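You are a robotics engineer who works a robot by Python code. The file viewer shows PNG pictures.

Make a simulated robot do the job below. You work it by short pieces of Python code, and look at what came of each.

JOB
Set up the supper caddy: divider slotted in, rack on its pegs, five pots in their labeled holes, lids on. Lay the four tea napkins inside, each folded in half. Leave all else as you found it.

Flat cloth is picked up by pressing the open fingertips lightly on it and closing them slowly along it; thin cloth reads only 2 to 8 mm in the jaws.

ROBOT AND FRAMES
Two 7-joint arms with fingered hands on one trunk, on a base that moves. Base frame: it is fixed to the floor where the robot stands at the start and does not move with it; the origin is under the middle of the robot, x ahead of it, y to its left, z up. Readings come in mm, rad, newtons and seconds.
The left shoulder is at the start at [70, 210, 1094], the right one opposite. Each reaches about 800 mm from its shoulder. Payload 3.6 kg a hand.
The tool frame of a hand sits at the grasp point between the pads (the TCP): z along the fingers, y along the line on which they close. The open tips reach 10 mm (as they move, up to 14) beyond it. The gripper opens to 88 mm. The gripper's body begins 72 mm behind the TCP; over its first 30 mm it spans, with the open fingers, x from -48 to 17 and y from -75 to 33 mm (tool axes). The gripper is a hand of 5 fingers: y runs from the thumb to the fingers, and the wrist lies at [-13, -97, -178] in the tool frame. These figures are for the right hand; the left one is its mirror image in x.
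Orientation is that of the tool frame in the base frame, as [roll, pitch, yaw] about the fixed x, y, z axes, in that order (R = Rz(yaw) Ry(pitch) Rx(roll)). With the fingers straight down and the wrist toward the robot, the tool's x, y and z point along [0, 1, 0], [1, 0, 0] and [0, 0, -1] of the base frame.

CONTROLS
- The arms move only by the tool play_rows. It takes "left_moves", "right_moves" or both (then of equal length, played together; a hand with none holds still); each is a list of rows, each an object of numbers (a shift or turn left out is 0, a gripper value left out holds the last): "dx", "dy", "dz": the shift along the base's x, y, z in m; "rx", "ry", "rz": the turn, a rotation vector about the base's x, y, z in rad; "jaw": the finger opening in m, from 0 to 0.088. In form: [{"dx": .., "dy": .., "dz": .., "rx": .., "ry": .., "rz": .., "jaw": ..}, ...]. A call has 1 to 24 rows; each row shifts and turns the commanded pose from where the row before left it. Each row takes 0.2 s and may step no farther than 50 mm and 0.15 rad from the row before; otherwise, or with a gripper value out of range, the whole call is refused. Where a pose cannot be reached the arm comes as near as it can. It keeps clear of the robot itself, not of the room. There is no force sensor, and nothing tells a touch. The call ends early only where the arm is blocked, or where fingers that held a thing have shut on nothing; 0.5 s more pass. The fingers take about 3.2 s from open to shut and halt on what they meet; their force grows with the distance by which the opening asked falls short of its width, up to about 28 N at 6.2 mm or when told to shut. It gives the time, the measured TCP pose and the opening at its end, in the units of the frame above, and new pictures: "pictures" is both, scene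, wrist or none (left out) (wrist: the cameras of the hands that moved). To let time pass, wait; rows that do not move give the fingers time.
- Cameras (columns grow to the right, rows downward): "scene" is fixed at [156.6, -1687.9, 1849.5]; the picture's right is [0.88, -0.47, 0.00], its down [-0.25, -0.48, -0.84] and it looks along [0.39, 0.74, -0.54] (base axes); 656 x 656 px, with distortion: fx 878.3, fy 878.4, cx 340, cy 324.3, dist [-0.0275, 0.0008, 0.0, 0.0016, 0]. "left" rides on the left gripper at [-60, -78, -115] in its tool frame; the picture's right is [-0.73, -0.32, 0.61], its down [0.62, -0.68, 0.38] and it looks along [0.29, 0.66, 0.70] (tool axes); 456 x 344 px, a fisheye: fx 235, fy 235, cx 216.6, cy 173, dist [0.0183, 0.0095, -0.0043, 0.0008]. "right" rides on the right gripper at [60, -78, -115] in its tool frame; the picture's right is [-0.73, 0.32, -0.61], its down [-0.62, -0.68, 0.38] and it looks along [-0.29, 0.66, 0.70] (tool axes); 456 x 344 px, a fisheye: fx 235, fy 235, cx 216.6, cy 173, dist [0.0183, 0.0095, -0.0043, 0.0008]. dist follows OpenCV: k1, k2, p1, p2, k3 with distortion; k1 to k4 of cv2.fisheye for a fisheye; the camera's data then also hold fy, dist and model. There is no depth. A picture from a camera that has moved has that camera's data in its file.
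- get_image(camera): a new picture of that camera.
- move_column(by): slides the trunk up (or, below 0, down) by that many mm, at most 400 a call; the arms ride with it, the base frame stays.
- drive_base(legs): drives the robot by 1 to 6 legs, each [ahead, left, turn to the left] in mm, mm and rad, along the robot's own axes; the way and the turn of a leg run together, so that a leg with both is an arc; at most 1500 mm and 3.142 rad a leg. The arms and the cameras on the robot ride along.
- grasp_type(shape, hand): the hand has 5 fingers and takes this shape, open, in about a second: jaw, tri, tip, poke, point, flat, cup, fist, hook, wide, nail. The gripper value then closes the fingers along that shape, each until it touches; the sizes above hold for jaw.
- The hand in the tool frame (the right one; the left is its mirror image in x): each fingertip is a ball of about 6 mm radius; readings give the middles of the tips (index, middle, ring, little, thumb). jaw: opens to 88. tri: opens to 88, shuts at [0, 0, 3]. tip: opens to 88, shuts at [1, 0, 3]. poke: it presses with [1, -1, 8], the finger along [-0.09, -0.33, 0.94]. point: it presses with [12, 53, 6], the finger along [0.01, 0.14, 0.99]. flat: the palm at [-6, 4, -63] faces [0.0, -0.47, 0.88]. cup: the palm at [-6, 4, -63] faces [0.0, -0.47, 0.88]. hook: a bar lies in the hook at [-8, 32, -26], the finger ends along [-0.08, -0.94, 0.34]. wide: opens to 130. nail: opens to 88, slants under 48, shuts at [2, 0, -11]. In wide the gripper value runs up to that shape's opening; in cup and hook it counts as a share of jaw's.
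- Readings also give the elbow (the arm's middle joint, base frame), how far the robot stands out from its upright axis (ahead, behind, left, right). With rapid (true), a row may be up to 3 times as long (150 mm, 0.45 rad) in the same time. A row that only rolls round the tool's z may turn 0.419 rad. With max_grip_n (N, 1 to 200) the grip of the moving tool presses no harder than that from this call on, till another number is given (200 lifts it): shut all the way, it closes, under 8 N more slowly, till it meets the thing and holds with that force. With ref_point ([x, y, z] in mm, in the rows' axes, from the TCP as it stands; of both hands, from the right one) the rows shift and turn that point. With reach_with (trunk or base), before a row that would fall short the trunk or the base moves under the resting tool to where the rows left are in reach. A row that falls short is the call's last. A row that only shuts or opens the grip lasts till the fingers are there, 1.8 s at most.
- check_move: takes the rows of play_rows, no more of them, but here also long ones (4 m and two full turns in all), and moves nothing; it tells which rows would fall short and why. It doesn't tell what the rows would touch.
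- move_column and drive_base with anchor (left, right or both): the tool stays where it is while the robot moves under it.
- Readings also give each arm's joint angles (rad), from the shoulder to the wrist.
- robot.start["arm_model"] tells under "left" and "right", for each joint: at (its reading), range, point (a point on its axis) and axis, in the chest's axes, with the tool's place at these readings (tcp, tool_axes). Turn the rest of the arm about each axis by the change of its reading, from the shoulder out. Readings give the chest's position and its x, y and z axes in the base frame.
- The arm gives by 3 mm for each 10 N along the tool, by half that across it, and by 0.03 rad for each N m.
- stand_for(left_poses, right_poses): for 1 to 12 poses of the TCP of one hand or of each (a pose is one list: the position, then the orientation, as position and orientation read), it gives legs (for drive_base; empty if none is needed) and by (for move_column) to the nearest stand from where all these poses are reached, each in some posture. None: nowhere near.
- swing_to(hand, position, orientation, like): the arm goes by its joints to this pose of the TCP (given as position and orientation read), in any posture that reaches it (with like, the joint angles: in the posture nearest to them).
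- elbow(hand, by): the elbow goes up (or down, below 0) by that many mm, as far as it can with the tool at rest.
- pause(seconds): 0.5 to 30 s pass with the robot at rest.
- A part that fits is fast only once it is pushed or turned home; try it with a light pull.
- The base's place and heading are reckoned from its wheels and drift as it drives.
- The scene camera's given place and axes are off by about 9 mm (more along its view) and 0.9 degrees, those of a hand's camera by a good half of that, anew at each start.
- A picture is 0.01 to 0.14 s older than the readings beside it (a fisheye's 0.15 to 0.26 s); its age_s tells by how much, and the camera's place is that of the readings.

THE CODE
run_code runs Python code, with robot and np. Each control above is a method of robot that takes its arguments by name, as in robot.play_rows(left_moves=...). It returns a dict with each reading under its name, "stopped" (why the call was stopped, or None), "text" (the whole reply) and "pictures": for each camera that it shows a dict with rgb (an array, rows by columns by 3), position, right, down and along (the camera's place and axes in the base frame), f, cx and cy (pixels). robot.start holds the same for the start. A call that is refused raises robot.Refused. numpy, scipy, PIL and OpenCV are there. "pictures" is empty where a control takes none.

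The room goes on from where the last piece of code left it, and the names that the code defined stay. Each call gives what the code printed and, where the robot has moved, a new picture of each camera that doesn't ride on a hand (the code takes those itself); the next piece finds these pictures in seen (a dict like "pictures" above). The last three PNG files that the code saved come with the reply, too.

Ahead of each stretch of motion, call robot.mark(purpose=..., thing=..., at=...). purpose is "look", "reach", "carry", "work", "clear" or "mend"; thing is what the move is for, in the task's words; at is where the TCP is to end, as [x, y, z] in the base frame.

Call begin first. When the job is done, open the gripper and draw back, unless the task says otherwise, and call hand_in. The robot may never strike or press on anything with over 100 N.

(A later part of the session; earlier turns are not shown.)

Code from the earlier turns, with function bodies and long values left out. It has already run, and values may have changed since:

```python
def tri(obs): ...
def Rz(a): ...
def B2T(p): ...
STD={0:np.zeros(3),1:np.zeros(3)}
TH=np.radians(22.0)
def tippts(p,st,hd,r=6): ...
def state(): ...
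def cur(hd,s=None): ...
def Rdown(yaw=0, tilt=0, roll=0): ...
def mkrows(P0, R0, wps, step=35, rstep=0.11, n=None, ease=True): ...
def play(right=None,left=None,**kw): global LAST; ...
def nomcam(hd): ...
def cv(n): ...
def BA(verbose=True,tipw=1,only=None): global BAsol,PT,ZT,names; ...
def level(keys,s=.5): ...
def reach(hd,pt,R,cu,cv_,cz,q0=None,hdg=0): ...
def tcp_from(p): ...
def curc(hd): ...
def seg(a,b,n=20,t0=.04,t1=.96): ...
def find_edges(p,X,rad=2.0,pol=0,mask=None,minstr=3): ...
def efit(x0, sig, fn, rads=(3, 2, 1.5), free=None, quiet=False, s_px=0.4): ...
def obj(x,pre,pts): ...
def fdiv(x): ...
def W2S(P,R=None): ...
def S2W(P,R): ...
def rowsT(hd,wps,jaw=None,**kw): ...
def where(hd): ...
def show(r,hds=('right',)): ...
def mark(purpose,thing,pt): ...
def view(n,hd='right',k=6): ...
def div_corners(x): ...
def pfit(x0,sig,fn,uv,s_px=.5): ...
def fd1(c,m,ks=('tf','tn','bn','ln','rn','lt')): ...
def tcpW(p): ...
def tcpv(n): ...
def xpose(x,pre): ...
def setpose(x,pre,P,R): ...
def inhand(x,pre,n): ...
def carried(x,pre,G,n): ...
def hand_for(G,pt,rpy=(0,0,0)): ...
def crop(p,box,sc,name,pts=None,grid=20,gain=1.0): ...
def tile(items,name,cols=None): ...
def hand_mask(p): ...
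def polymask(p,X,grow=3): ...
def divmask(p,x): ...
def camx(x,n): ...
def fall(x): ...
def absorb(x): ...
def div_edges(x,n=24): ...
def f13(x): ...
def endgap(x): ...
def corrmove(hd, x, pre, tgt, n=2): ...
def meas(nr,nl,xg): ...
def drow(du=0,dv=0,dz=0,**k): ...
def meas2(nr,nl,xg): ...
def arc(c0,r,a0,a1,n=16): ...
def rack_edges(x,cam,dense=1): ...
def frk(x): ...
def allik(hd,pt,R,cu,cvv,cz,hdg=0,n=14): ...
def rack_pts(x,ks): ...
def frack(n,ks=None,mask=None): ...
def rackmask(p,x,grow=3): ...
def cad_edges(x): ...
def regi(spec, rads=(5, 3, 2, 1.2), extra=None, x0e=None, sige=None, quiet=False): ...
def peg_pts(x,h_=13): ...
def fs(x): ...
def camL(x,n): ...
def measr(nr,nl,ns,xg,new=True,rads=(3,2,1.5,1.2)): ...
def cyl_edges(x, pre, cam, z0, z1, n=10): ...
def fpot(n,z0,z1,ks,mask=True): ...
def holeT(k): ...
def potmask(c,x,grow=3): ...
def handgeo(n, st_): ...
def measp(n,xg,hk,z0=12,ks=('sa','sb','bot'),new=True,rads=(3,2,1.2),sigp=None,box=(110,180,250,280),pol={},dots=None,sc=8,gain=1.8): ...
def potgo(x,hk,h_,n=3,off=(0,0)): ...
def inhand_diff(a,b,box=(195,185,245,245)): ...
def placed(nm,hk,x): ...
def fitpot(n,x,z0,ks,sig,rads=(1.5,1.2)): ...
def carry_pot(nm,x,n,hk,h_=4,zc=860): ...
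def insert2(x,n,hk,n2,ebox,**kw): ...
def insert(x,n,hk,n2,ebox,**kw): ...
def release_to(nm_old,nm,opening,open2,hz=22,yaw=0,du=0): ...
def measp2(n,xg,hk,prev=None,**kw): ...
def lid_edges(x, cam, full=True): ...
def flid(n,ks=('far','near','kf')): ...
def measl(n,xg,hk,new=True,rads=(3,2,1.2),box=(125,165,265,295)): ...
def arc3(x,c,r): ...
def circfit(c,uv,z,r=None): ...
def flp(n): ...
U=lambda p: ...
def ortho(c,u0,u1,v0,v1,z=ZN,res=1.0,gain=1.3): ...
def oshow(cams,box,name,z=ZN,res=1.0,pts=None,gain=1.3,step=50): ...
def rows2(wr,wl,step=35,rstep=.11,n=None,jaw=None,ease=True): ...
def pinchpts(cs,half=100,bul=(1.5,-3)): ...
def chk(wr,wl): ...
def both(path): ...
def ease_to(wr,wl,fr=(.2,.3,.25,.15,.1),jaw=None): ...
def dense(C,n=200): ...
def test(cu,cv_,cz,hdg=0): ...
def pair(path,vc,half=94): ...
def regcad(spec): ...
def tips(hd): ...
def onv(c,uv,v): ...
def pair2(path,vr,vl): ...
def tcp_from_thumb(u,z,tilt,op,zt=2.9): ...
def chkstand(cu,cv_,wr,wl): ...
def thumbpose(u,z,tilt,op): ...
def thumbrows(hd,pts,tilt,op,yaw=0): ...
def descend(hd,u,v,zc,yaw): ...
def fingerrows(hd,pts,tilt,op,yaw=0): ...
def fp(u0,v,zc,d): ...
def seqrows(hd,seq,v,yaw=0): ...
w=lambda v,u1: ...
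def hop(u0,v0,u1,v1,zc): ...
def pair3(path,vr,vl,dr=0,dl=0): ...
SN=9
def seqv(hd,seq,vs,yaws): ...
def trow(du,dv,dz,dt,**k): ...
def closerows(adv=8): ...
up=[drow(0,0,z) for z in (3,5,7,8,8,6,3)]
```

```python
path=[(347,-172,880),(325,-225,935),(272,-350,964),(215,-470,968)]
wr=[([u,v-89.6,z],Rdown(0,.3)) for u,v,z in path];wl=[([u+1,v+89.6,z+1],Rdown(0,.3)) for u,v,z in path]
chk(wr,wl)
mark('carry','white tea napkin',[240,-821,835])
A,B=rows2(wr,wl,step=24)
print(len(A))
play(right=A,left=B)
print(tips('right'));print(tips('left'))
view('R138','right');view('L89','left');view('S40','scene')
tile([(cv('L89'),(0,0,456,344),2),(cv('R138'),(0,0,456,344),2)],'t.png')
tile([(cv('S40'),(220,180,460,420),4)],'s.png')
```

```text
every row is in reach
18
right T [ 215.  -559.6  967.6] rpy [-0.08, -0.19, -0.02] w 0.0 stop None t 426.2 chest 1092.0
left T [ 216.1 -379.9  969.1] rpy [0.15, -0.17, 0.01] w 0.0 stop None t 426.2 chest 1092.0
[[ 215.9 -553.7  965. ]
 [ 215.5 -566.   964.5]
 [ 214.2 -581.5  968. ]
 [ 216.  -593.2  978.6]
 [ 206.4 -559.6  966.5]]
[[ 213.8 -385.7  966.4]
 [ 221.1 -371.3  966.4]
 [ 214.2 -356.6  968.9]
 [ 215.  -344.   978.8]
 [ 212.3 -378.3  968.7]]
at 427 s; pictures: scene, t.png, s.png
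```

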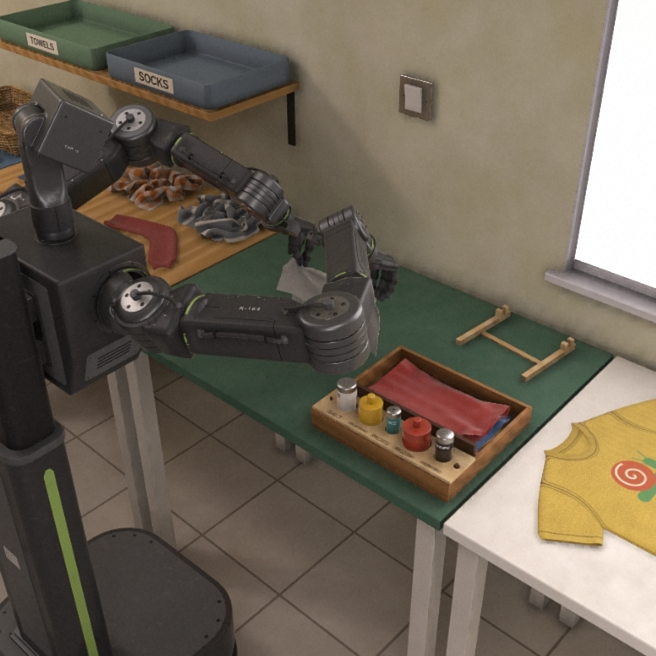

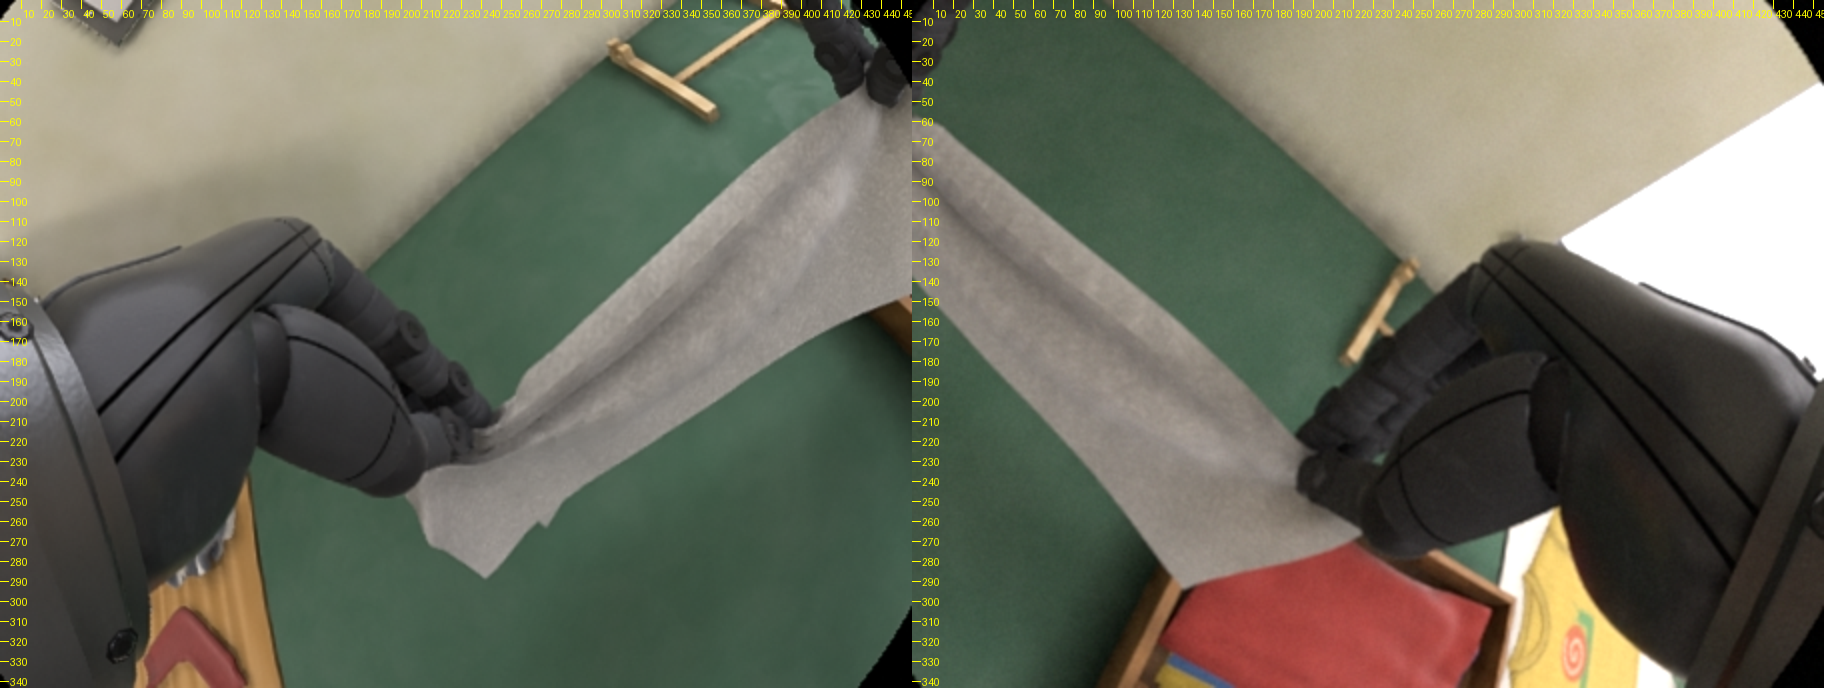

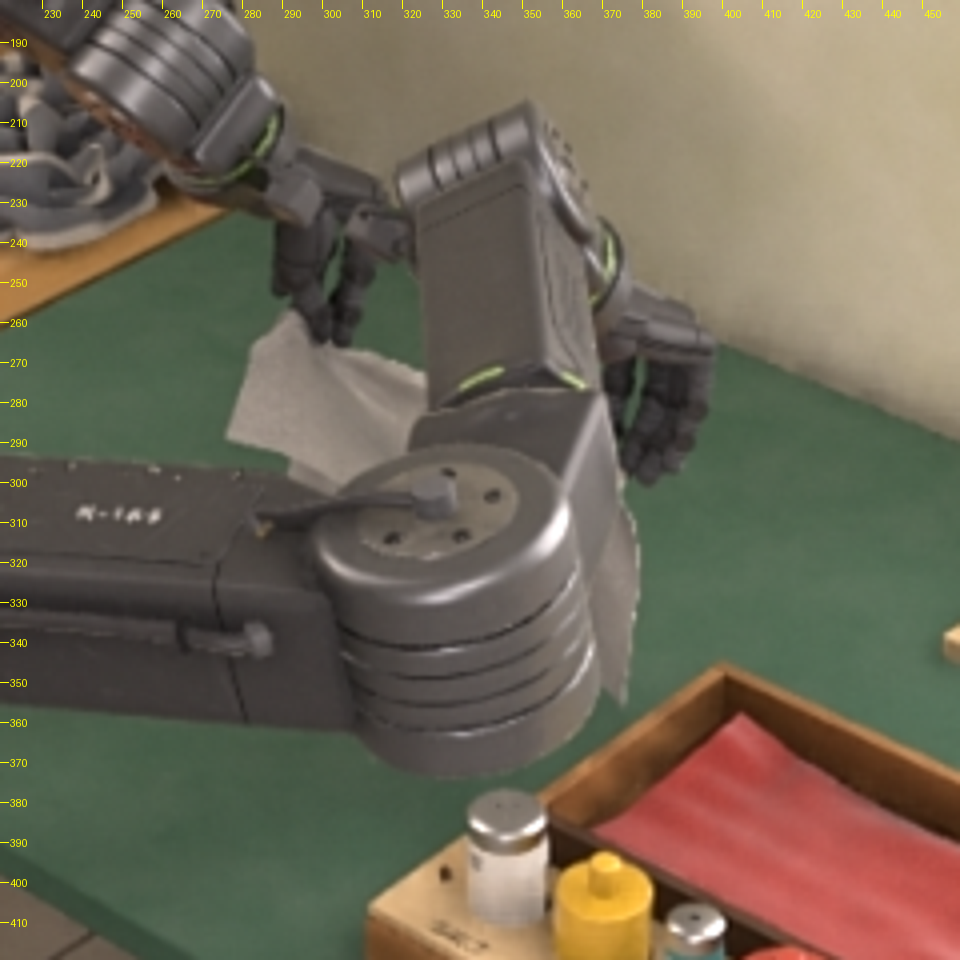

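```python
for nm,o in [('nl',[(cv('L89'),(242.5,288)),(cv('S40'),(276,289))]),('fl',[(cv('L89'),(273,263)),(cv('S40'),(292,298))])]:
    X,e=tri(o);print(nm,B2T(X),e)
for v in (-580,-590): print('nr',onv(cv('R138'),(136,293),v),'fr',onv(cv('S40'),(376,355),v))
for v in (-340,-350): print('nl',onv(cv('L89'),(242.5,288),v),'fl',onv(cv('L89'),(273,263),v))
tile([(cv('L89'),(190,170,330,310),6,None,1.6),(cv('S40'),(265,245,335,315),12,None,1.6)],'t.png')
```

```text
nl [ 185.8 -332.6  898.7] [0.6, 0.6]
fl [ 196.9 -364.   884.4] [2.5, 2.5]
nr [ 174.2 -580.   847. ] fr [ 208.7 -580.   835.5]
nr [ 177.9 -590.   816.7] fr [ 195.7 -590.   847.4]
nl [ 181.7 -340.   913.3] fl [ 213.6 -340.   822.3]
nl [ 176.8 -350.   931.5] fl [ 205.3 -350.   850.4]
at 427 s; pictures: t.png
```

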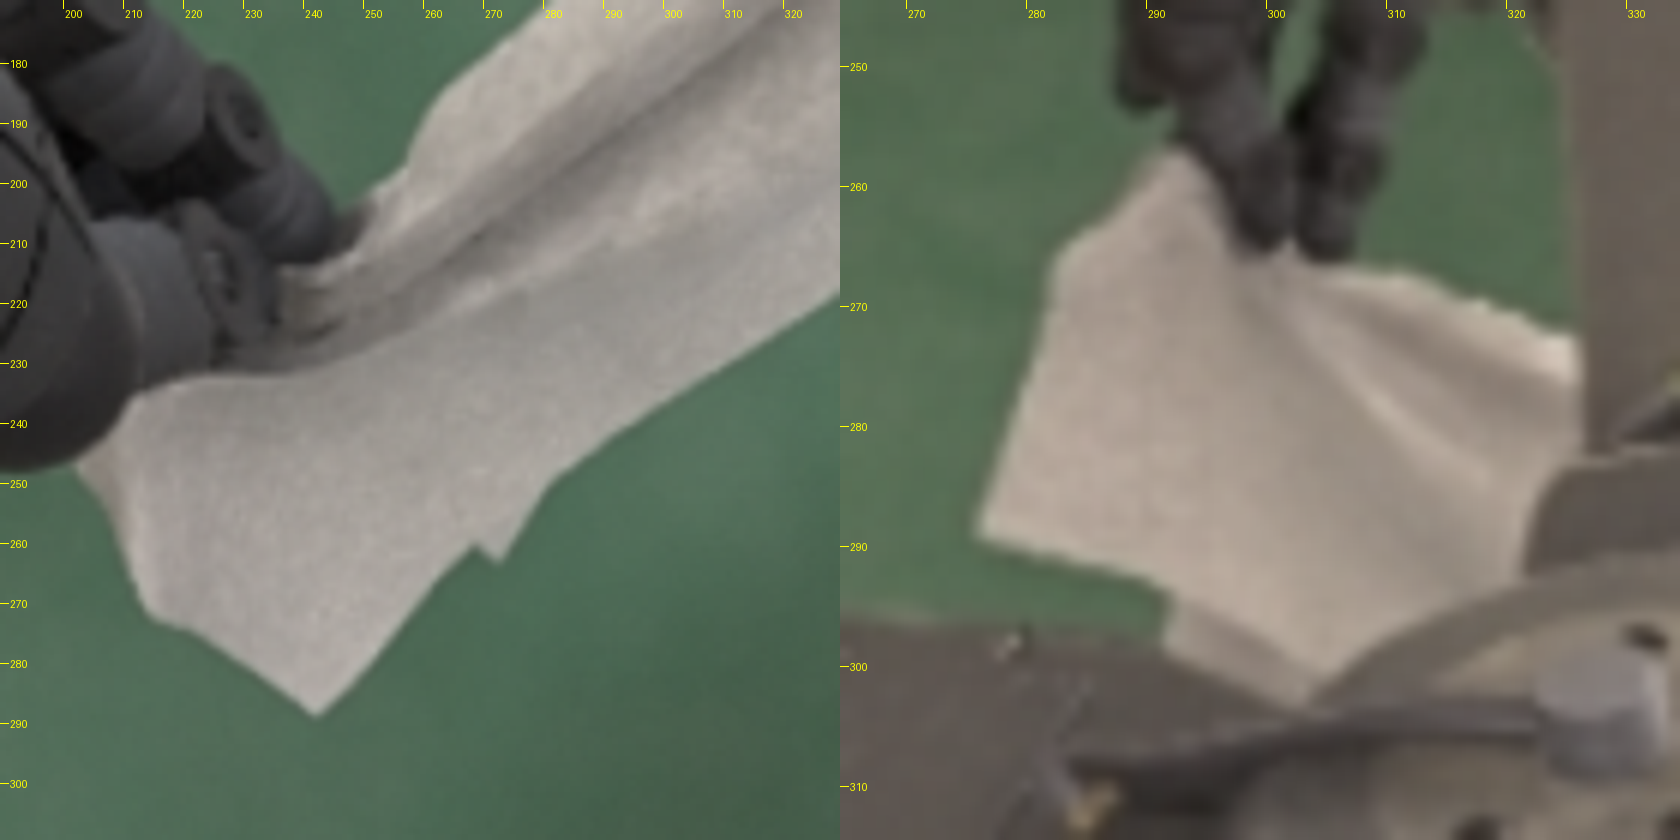

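```python
pth=[(150,950,-6),(138,936,-8),(136,928,-8),(160,903,-7),(188,874,-4),(214,851,0),(242,835,5)]
wr,wl=pair2(pth,-827.5,-648.3)
chkstand(-310,-468,wr,wl)
mark('carry','white tea napkin',[242,-827.5,835])
LAST=robot.drive_base(legs=[[-24,-213,0]]); STD[10]=STD[9].copy(); SN=10
print(LAST['stopped'], B2T(S2W(np.array(LAST['chest position']),np.eye(3))[0]), where('right'), where('left'))
view('R139','right');view('L90','left');view('S41','scene')
tile([(cv('L90'),(0,0,456,344),2),(cv('R139'),(0,0,456,344),2)],'t.png')
rim=[(112,-588),(281,-588),(281,-877),(112,-877)]
oshow([cv('L90'),cv('R139'),cv('S41')],(0,340,-920,-540),'o.png',z=817.4,res=.7,pts=rim,gain=1.5)
```

```text
every row is in reach
None [-308.2 -461.9 1092. ] (array([ 192.4, -767.5,  968. ]), array([-0.1, -0.2, -0.1])) (array([ 193.8, -588.1,  969. ]), array([ 0.2, -0.2, -0.1]))
at 430 s; pictures: scene, t.png, o.png
```

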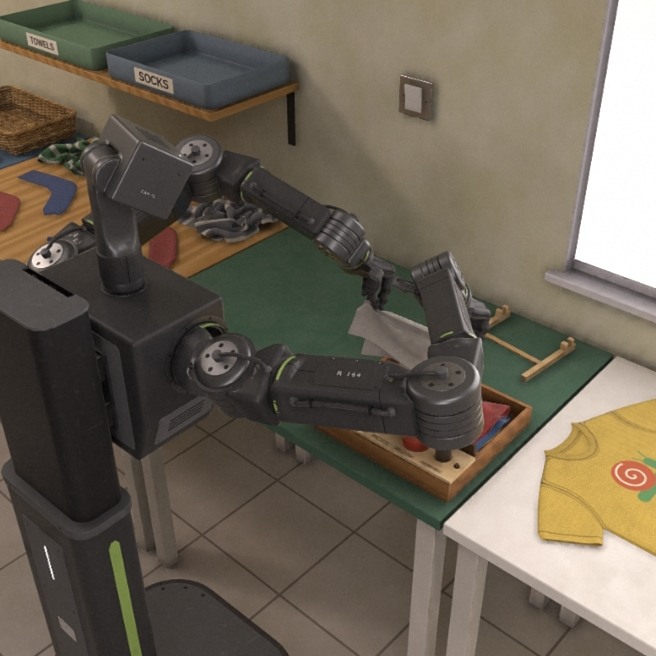

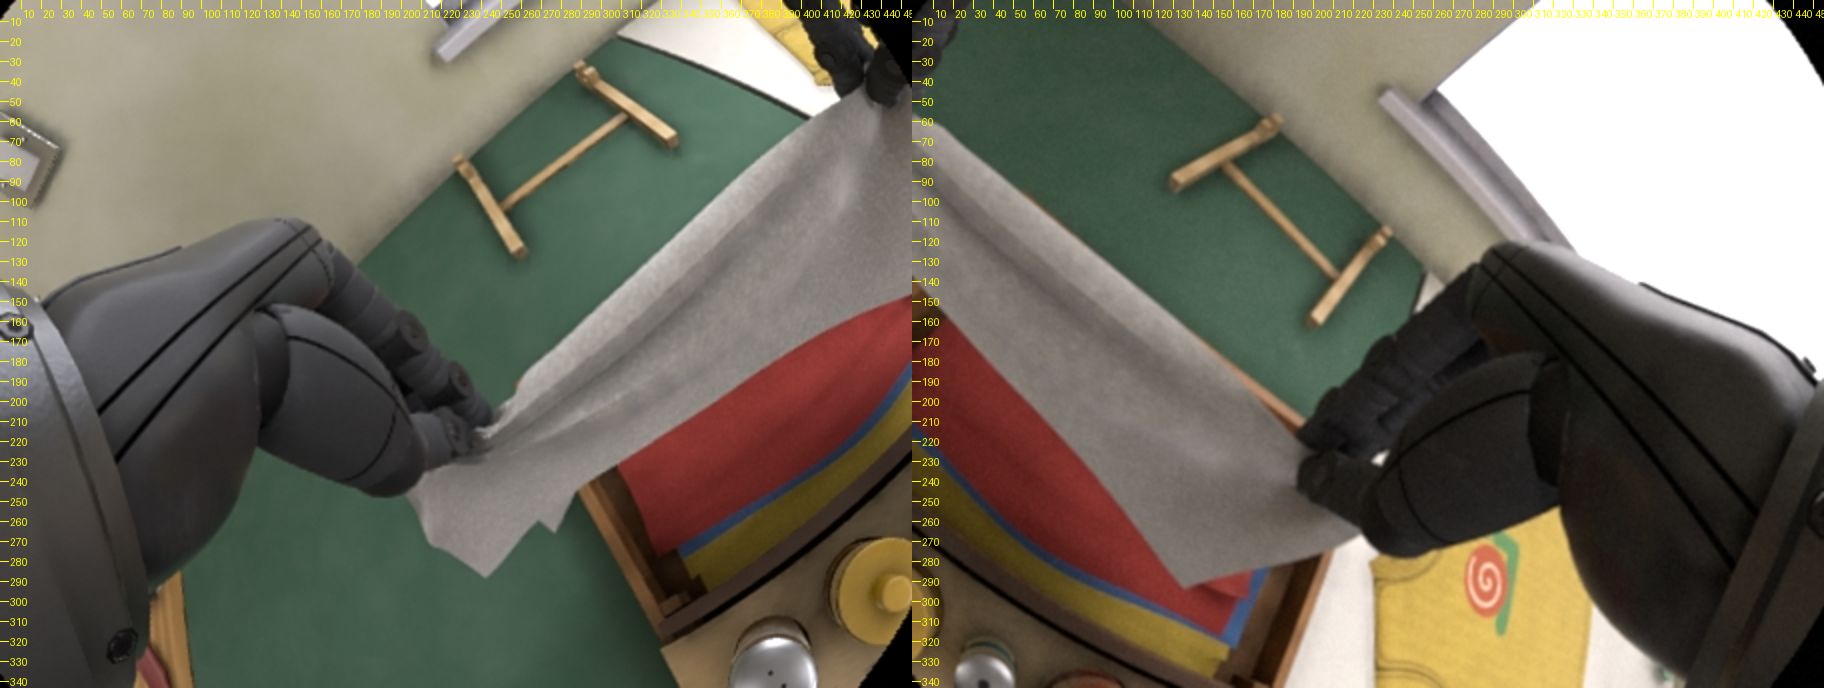

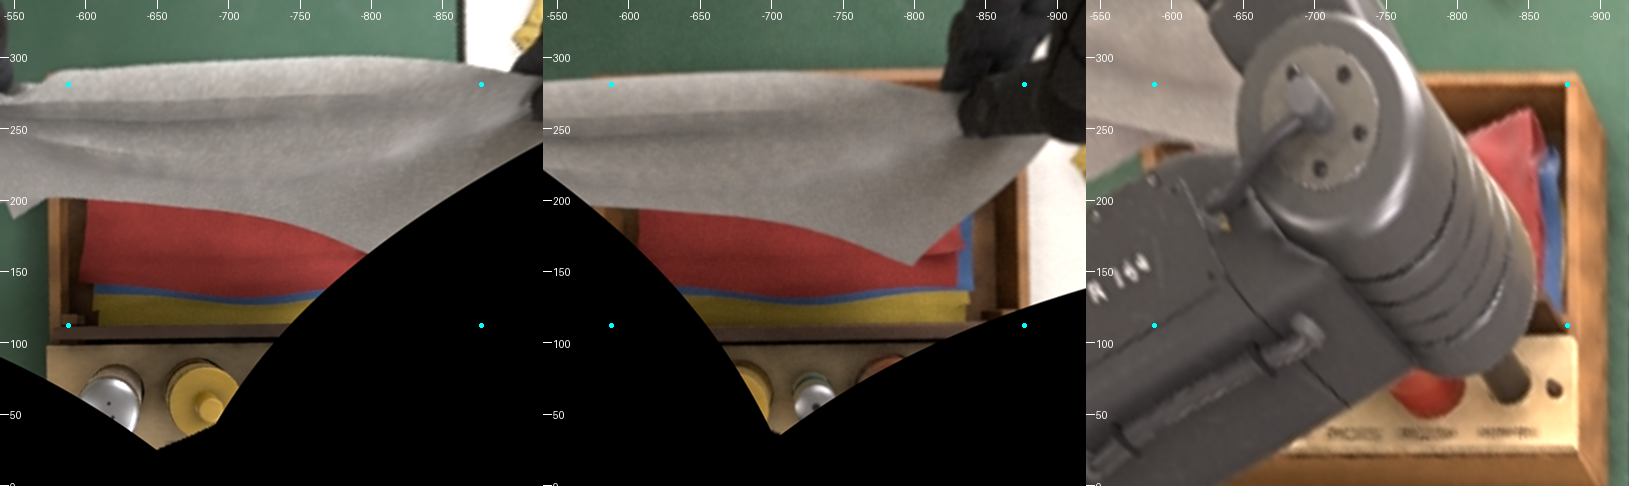

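```python
VR,VL=-822.5,-643.2
wr=[([178,-805,962],Rdown(0,-2)),([160,VR,948],Rdown(0,-6)),([141,VR,939],Rdown(0,-8))]
wl=[([179,-805+179.3,962.5],Rdown(0,-2)),([161,VL,948],Rdown(0,-6)),([142,VL,939],Rdown(0,-8))]
A,B=rows2(wr,wl,step=14)
play(right=A,left=B)
view('R140','right');view('L91','left');view('S42','scene')
tile([(cv('L91'),(0,0,456,344),2),(cv('R140'),(0,0,456,344),2)],'t.png')
tile([(cv('S42'),(320,280,560,500),4)],'s.png')
```

```text
right T [ 140.9 -822.4  938.6] rpy [0.02, 7.96, -0.12] w 0.0 stop None t 431.9 chest 1091.0
left T [ 142.3 -643.3  939.4] rpy [0.12, 7.9, 0.12] w 0.0 stop None t 431.9 chest 1091.0
at 433 s; pictures: scene, t.png, s.png
```

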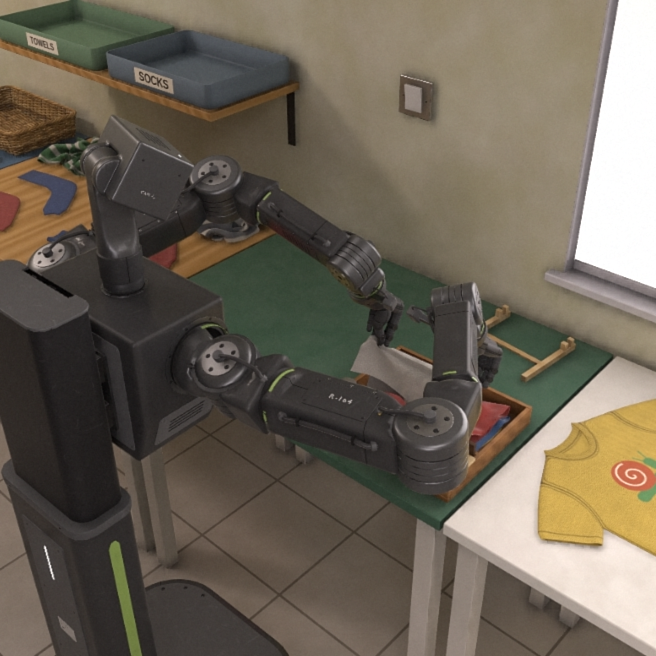

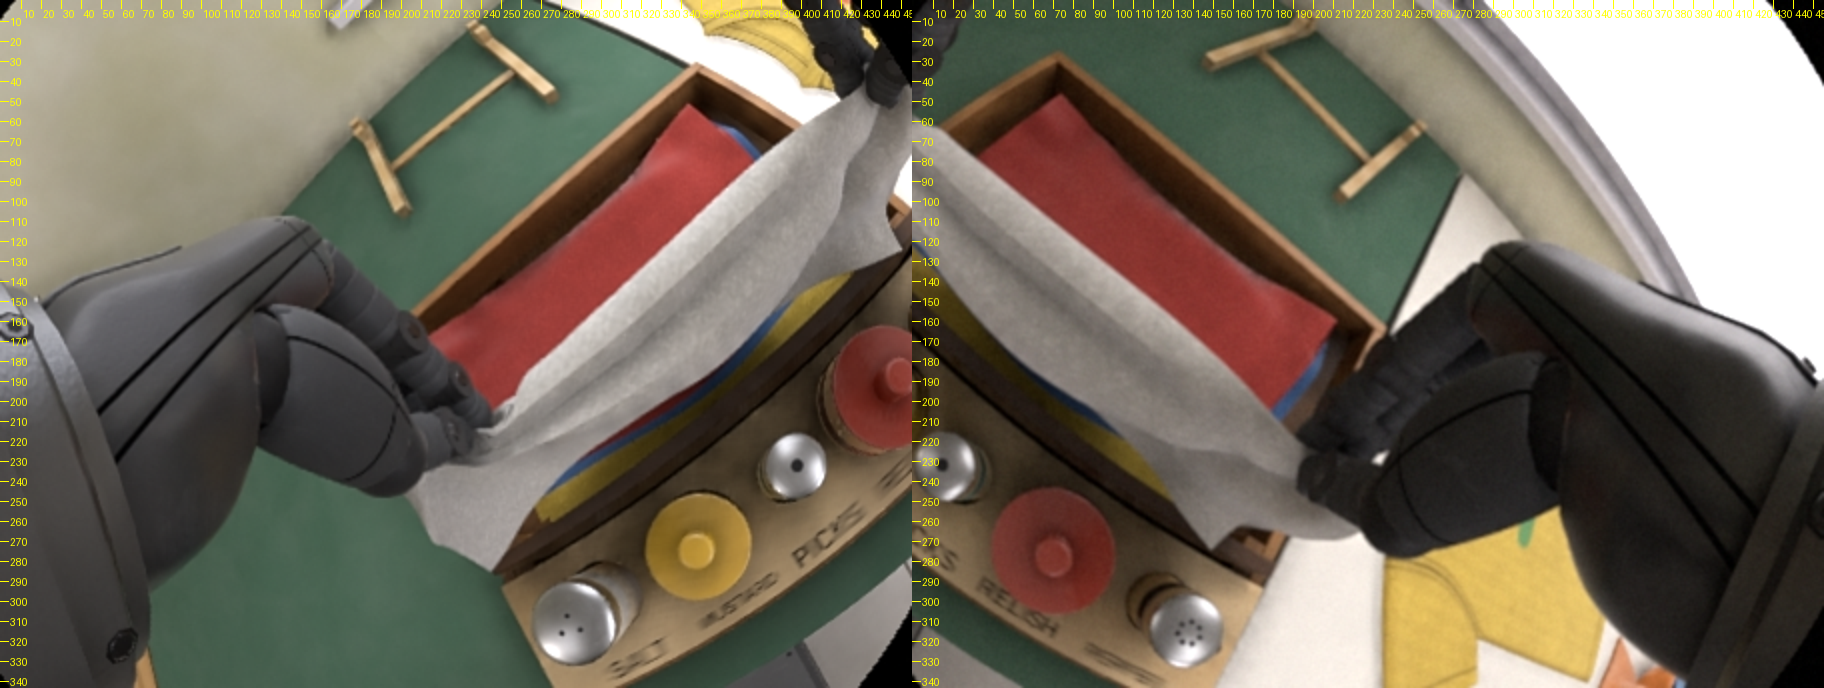

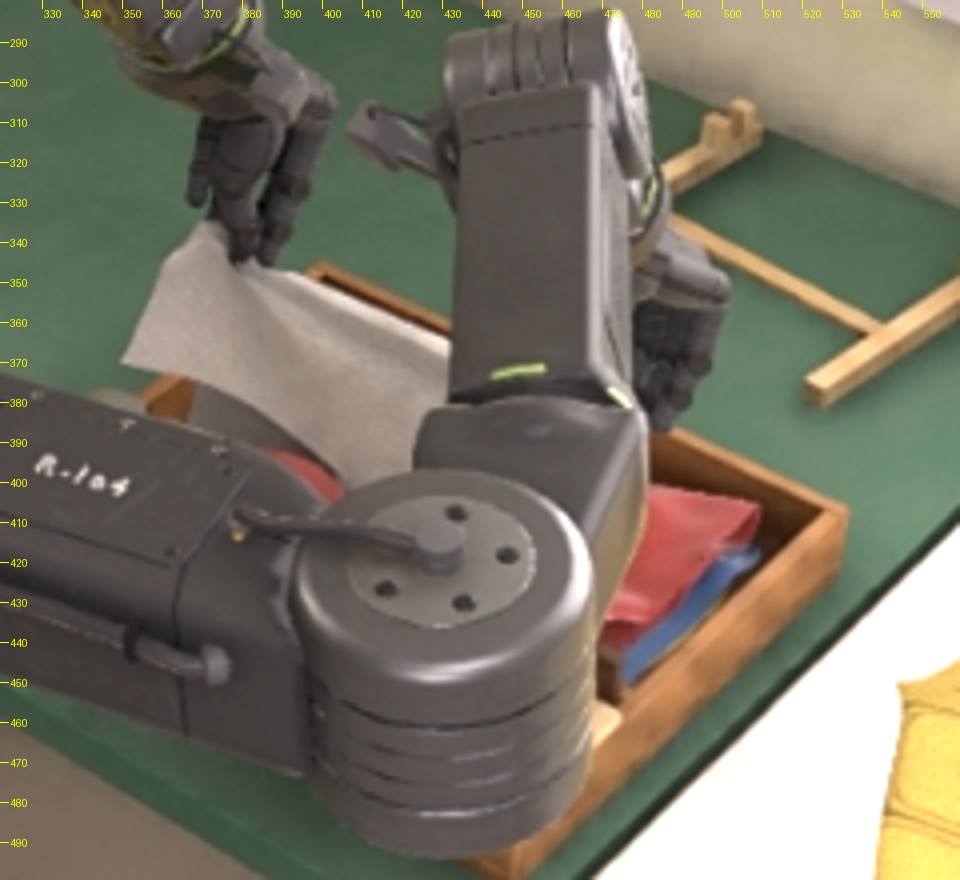

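```python
for nm,o in [('nl',[(cv('L91'),(247,286)),(cv('S42'),(350,370))]),('nr',[(cv('L91'),(451,125)),(cv('R140'),(150,274))])]:
    X,e=tri(o);print(nm,B2T(X),e)
tile([(cv('S42'),(340,325,430,415),10,None,1.7),(cv('S41'),(335,290,425,380),10,None,1.7)],'s.png')
tile([(cv('L91'),(370,50,456,160),8,None,1.7),(cv('R140'),(90,190,230,300),8,None,1.7)],'t.png')
```

```text
nl [ 102.5 -600.4  870.5] [1.9, 1.9]
nr [ 106.2 -841.5  836.5] [0.0, 0.0]
at 433 s; pictures: s.png
```

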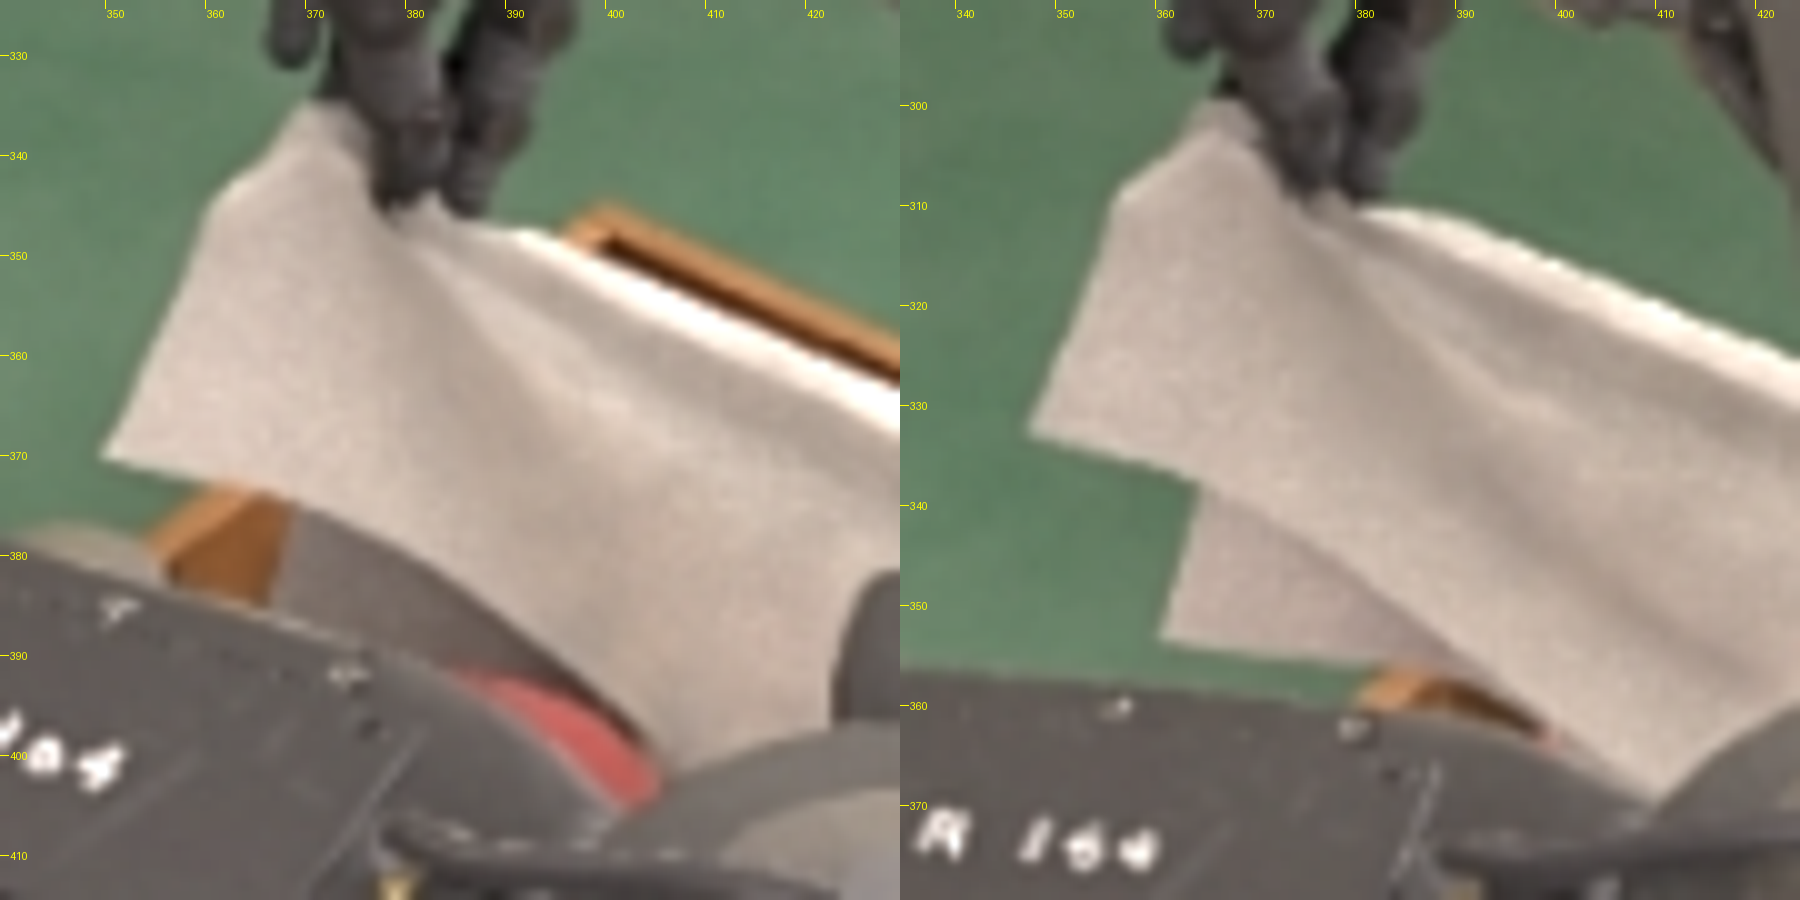

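```python
for nm,o in [('nl',[(cv('L90'),(242.5,288)),(cv('S41'),(347.3,333))]),('fl',[(cv('L90'),(277,266)),(cv('S41'),(360.5,353.5))])]:
    X,e=tri(o);X=B2T(X);print(nm,X,e,'from TCP',X-np.array([193.8,-588.1,969]))
tile([(cv('L91'),(376,50,456,150),8,None,1.7),(cv('R140'),(110,200,230,300),8,None,1.7)],'t.png')
```

```text
nl [ 165.3 -539.9  893.7] [2.4, 2.4] from TCP [-28.5  48.2 -75.3]
fl [ 180.1 -561.2  846.5] [2.2, 2.2] from TCP [ -13.7   26.9 -122.5]
at 433 s; pictures: t.png
```

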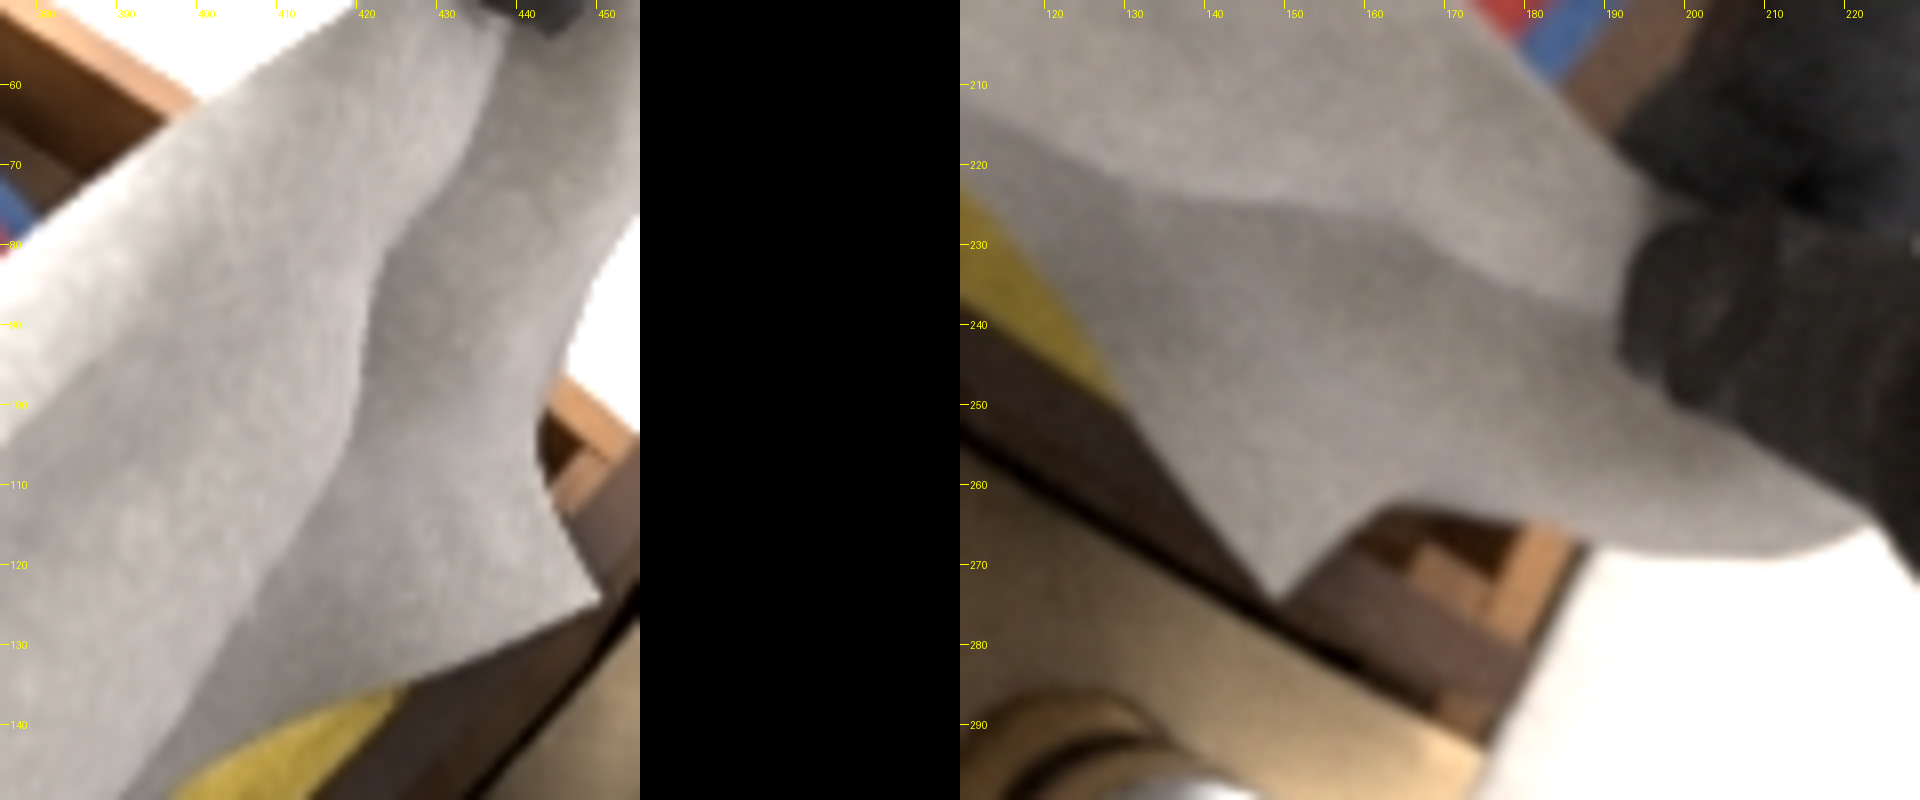

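```python
pr=[(141,931,-8),(163,906,-7),(178,889,-5),(191,875,-4),(214,852,0),(234,837,4)]
pl=[(142,931,-8),(162,907,-7),(173,890,-5),(185,876,-4),(207,853,0),(225,837,4)]
wr=[([u,VR,z],Rdown(0,t)) for u,z,t in pr];wl=[([u,VL,z],Rdown(0,t)) for u,z,t in pl]
mark('carry','white tea napkin',[234,VR,837])
A,B=rows2(wr,wl,step=11)
print(len(A))
play(right=A,left=B)
print(tips('right'));print(tips('left'))
view('R141','right');view('L92','left');view('S43','scene')
tile([(cv('L92'),(0,0,456,344),2),(cv('R141'),(0,0,456,344),2)],'t.png')
oshow([cv('L92'),cv('R141'),cv('S43')],(60,320,-900,-560),'o.png',z=813,res=.55,gain=1.5)
```

```text
14
right T [ 233.7 -821.7  837.1] rpy [-0.16, -3.97, 0.43] w 0.0 stop None t 436.3 chest 1091.7
left T [ 224.6 -642.8  836.3] rpy [-0.19, -3.82, 0.03] w 0.0 stop None t 436.3 chest 1091.7
[[ 234.7 -815.6  834.3]
 [ 234.4 -827.9  833.8]
 [ 233.  -843.4  837.3]
 [ 234.3 -855.   847.9]
 [ 225.9 -821.5  835. ]]
[[ 222.1 -648.9  833.8]
 [ 229.4 -634.5  834.3]
 [ 222.4 -619.8  836.3]
 [ 222.5 -607.1  846.1]
 [ 220.5 -641.5  836. ]]
at 436 s; pictures: scene, t.png, o.png
```

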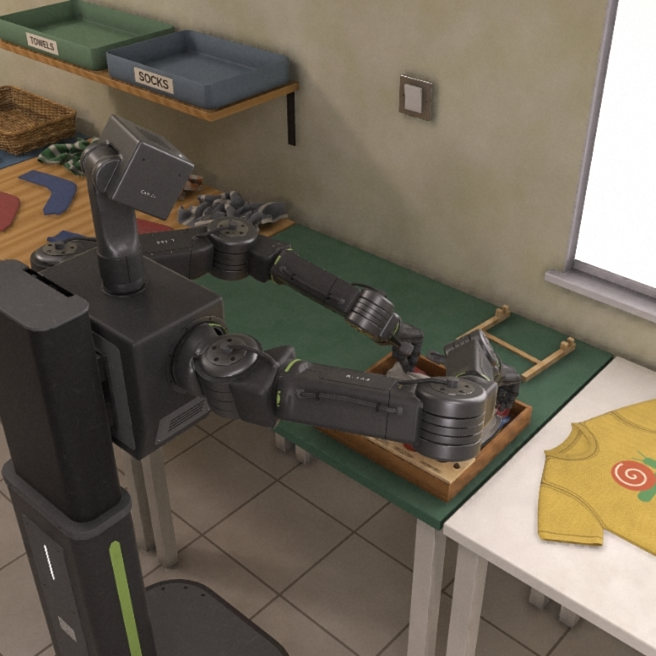

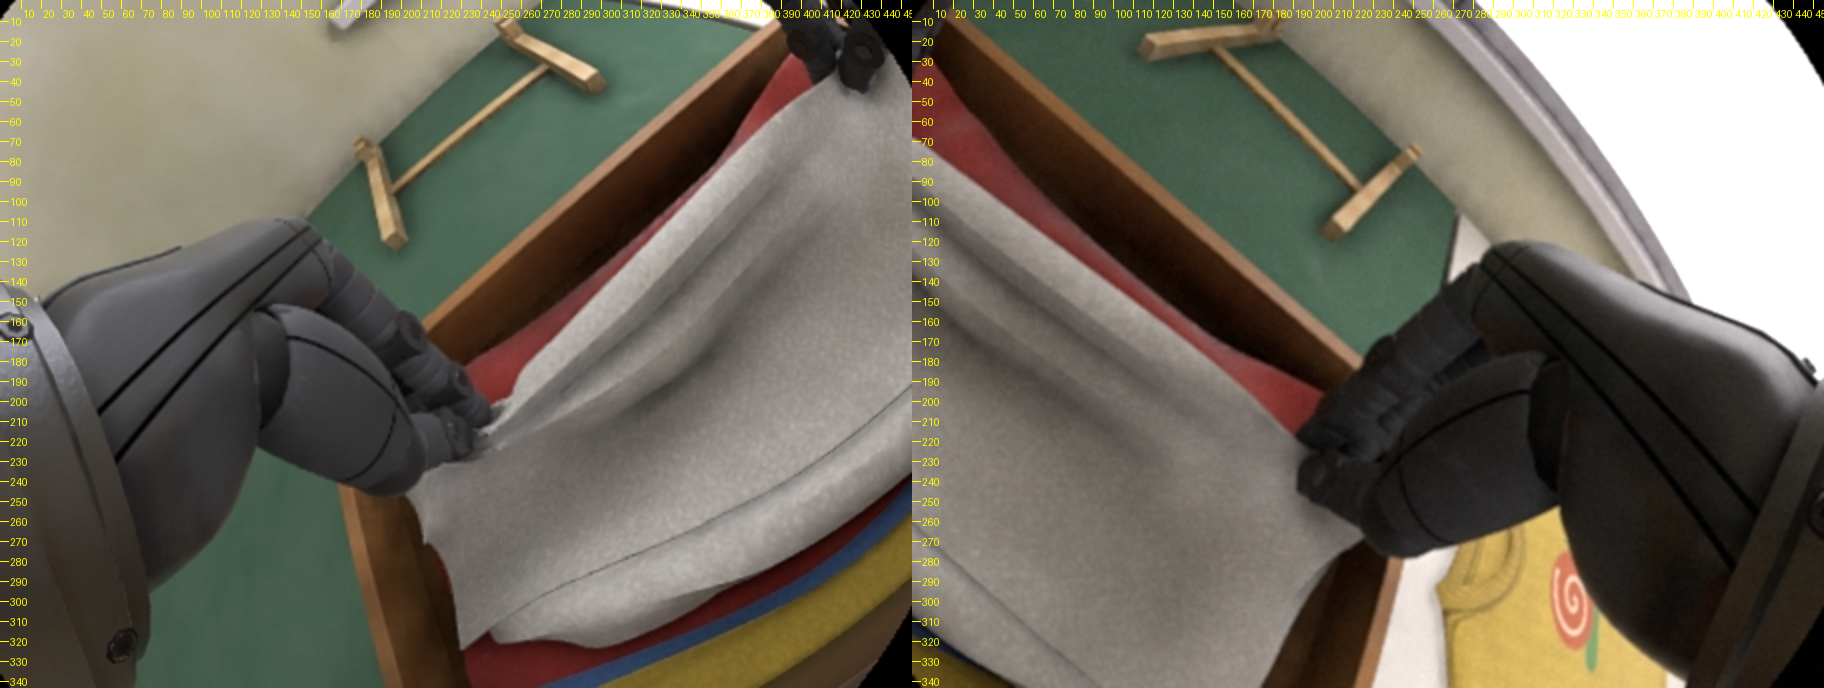

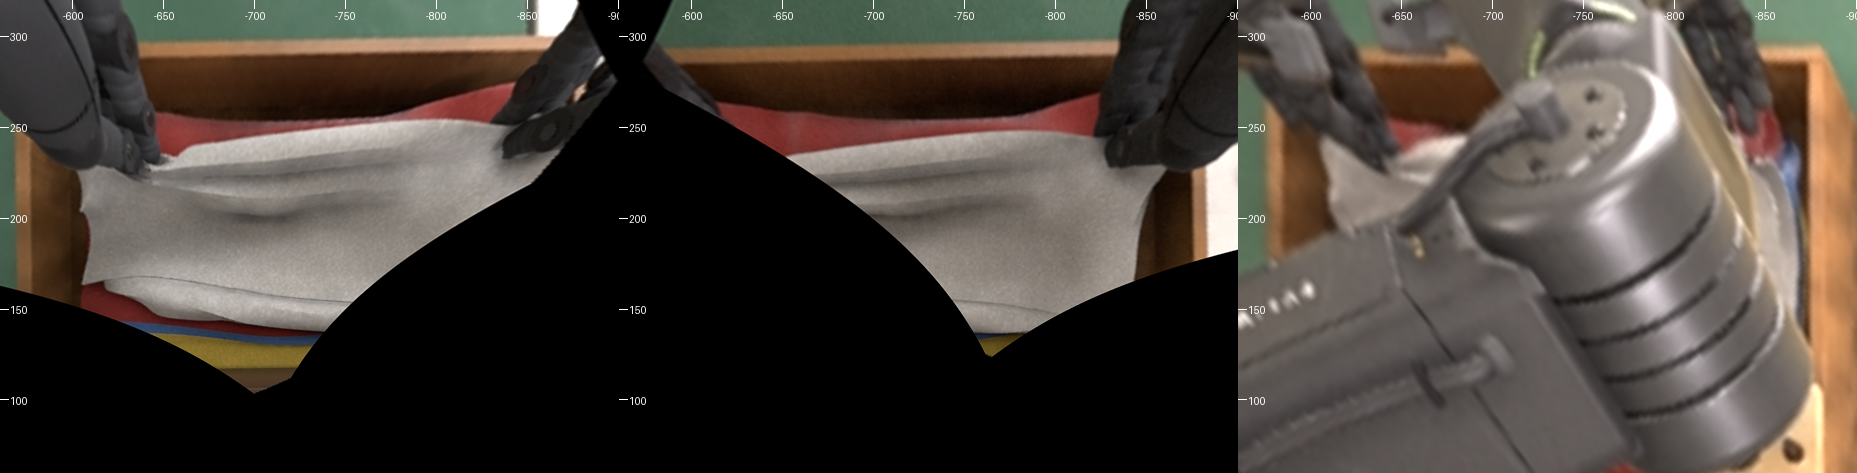

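```python
view('L93','left',12);view('R142','right',12)
tile([(cv('L93'),(200,190,456,344),6,None,1.7)],'t.png')
tile([(cv('R142'),(0,200,256,344),6,None,1.7)],'t2.png')
```

```text
at 436 s; pictures: t.png, t2.png
```

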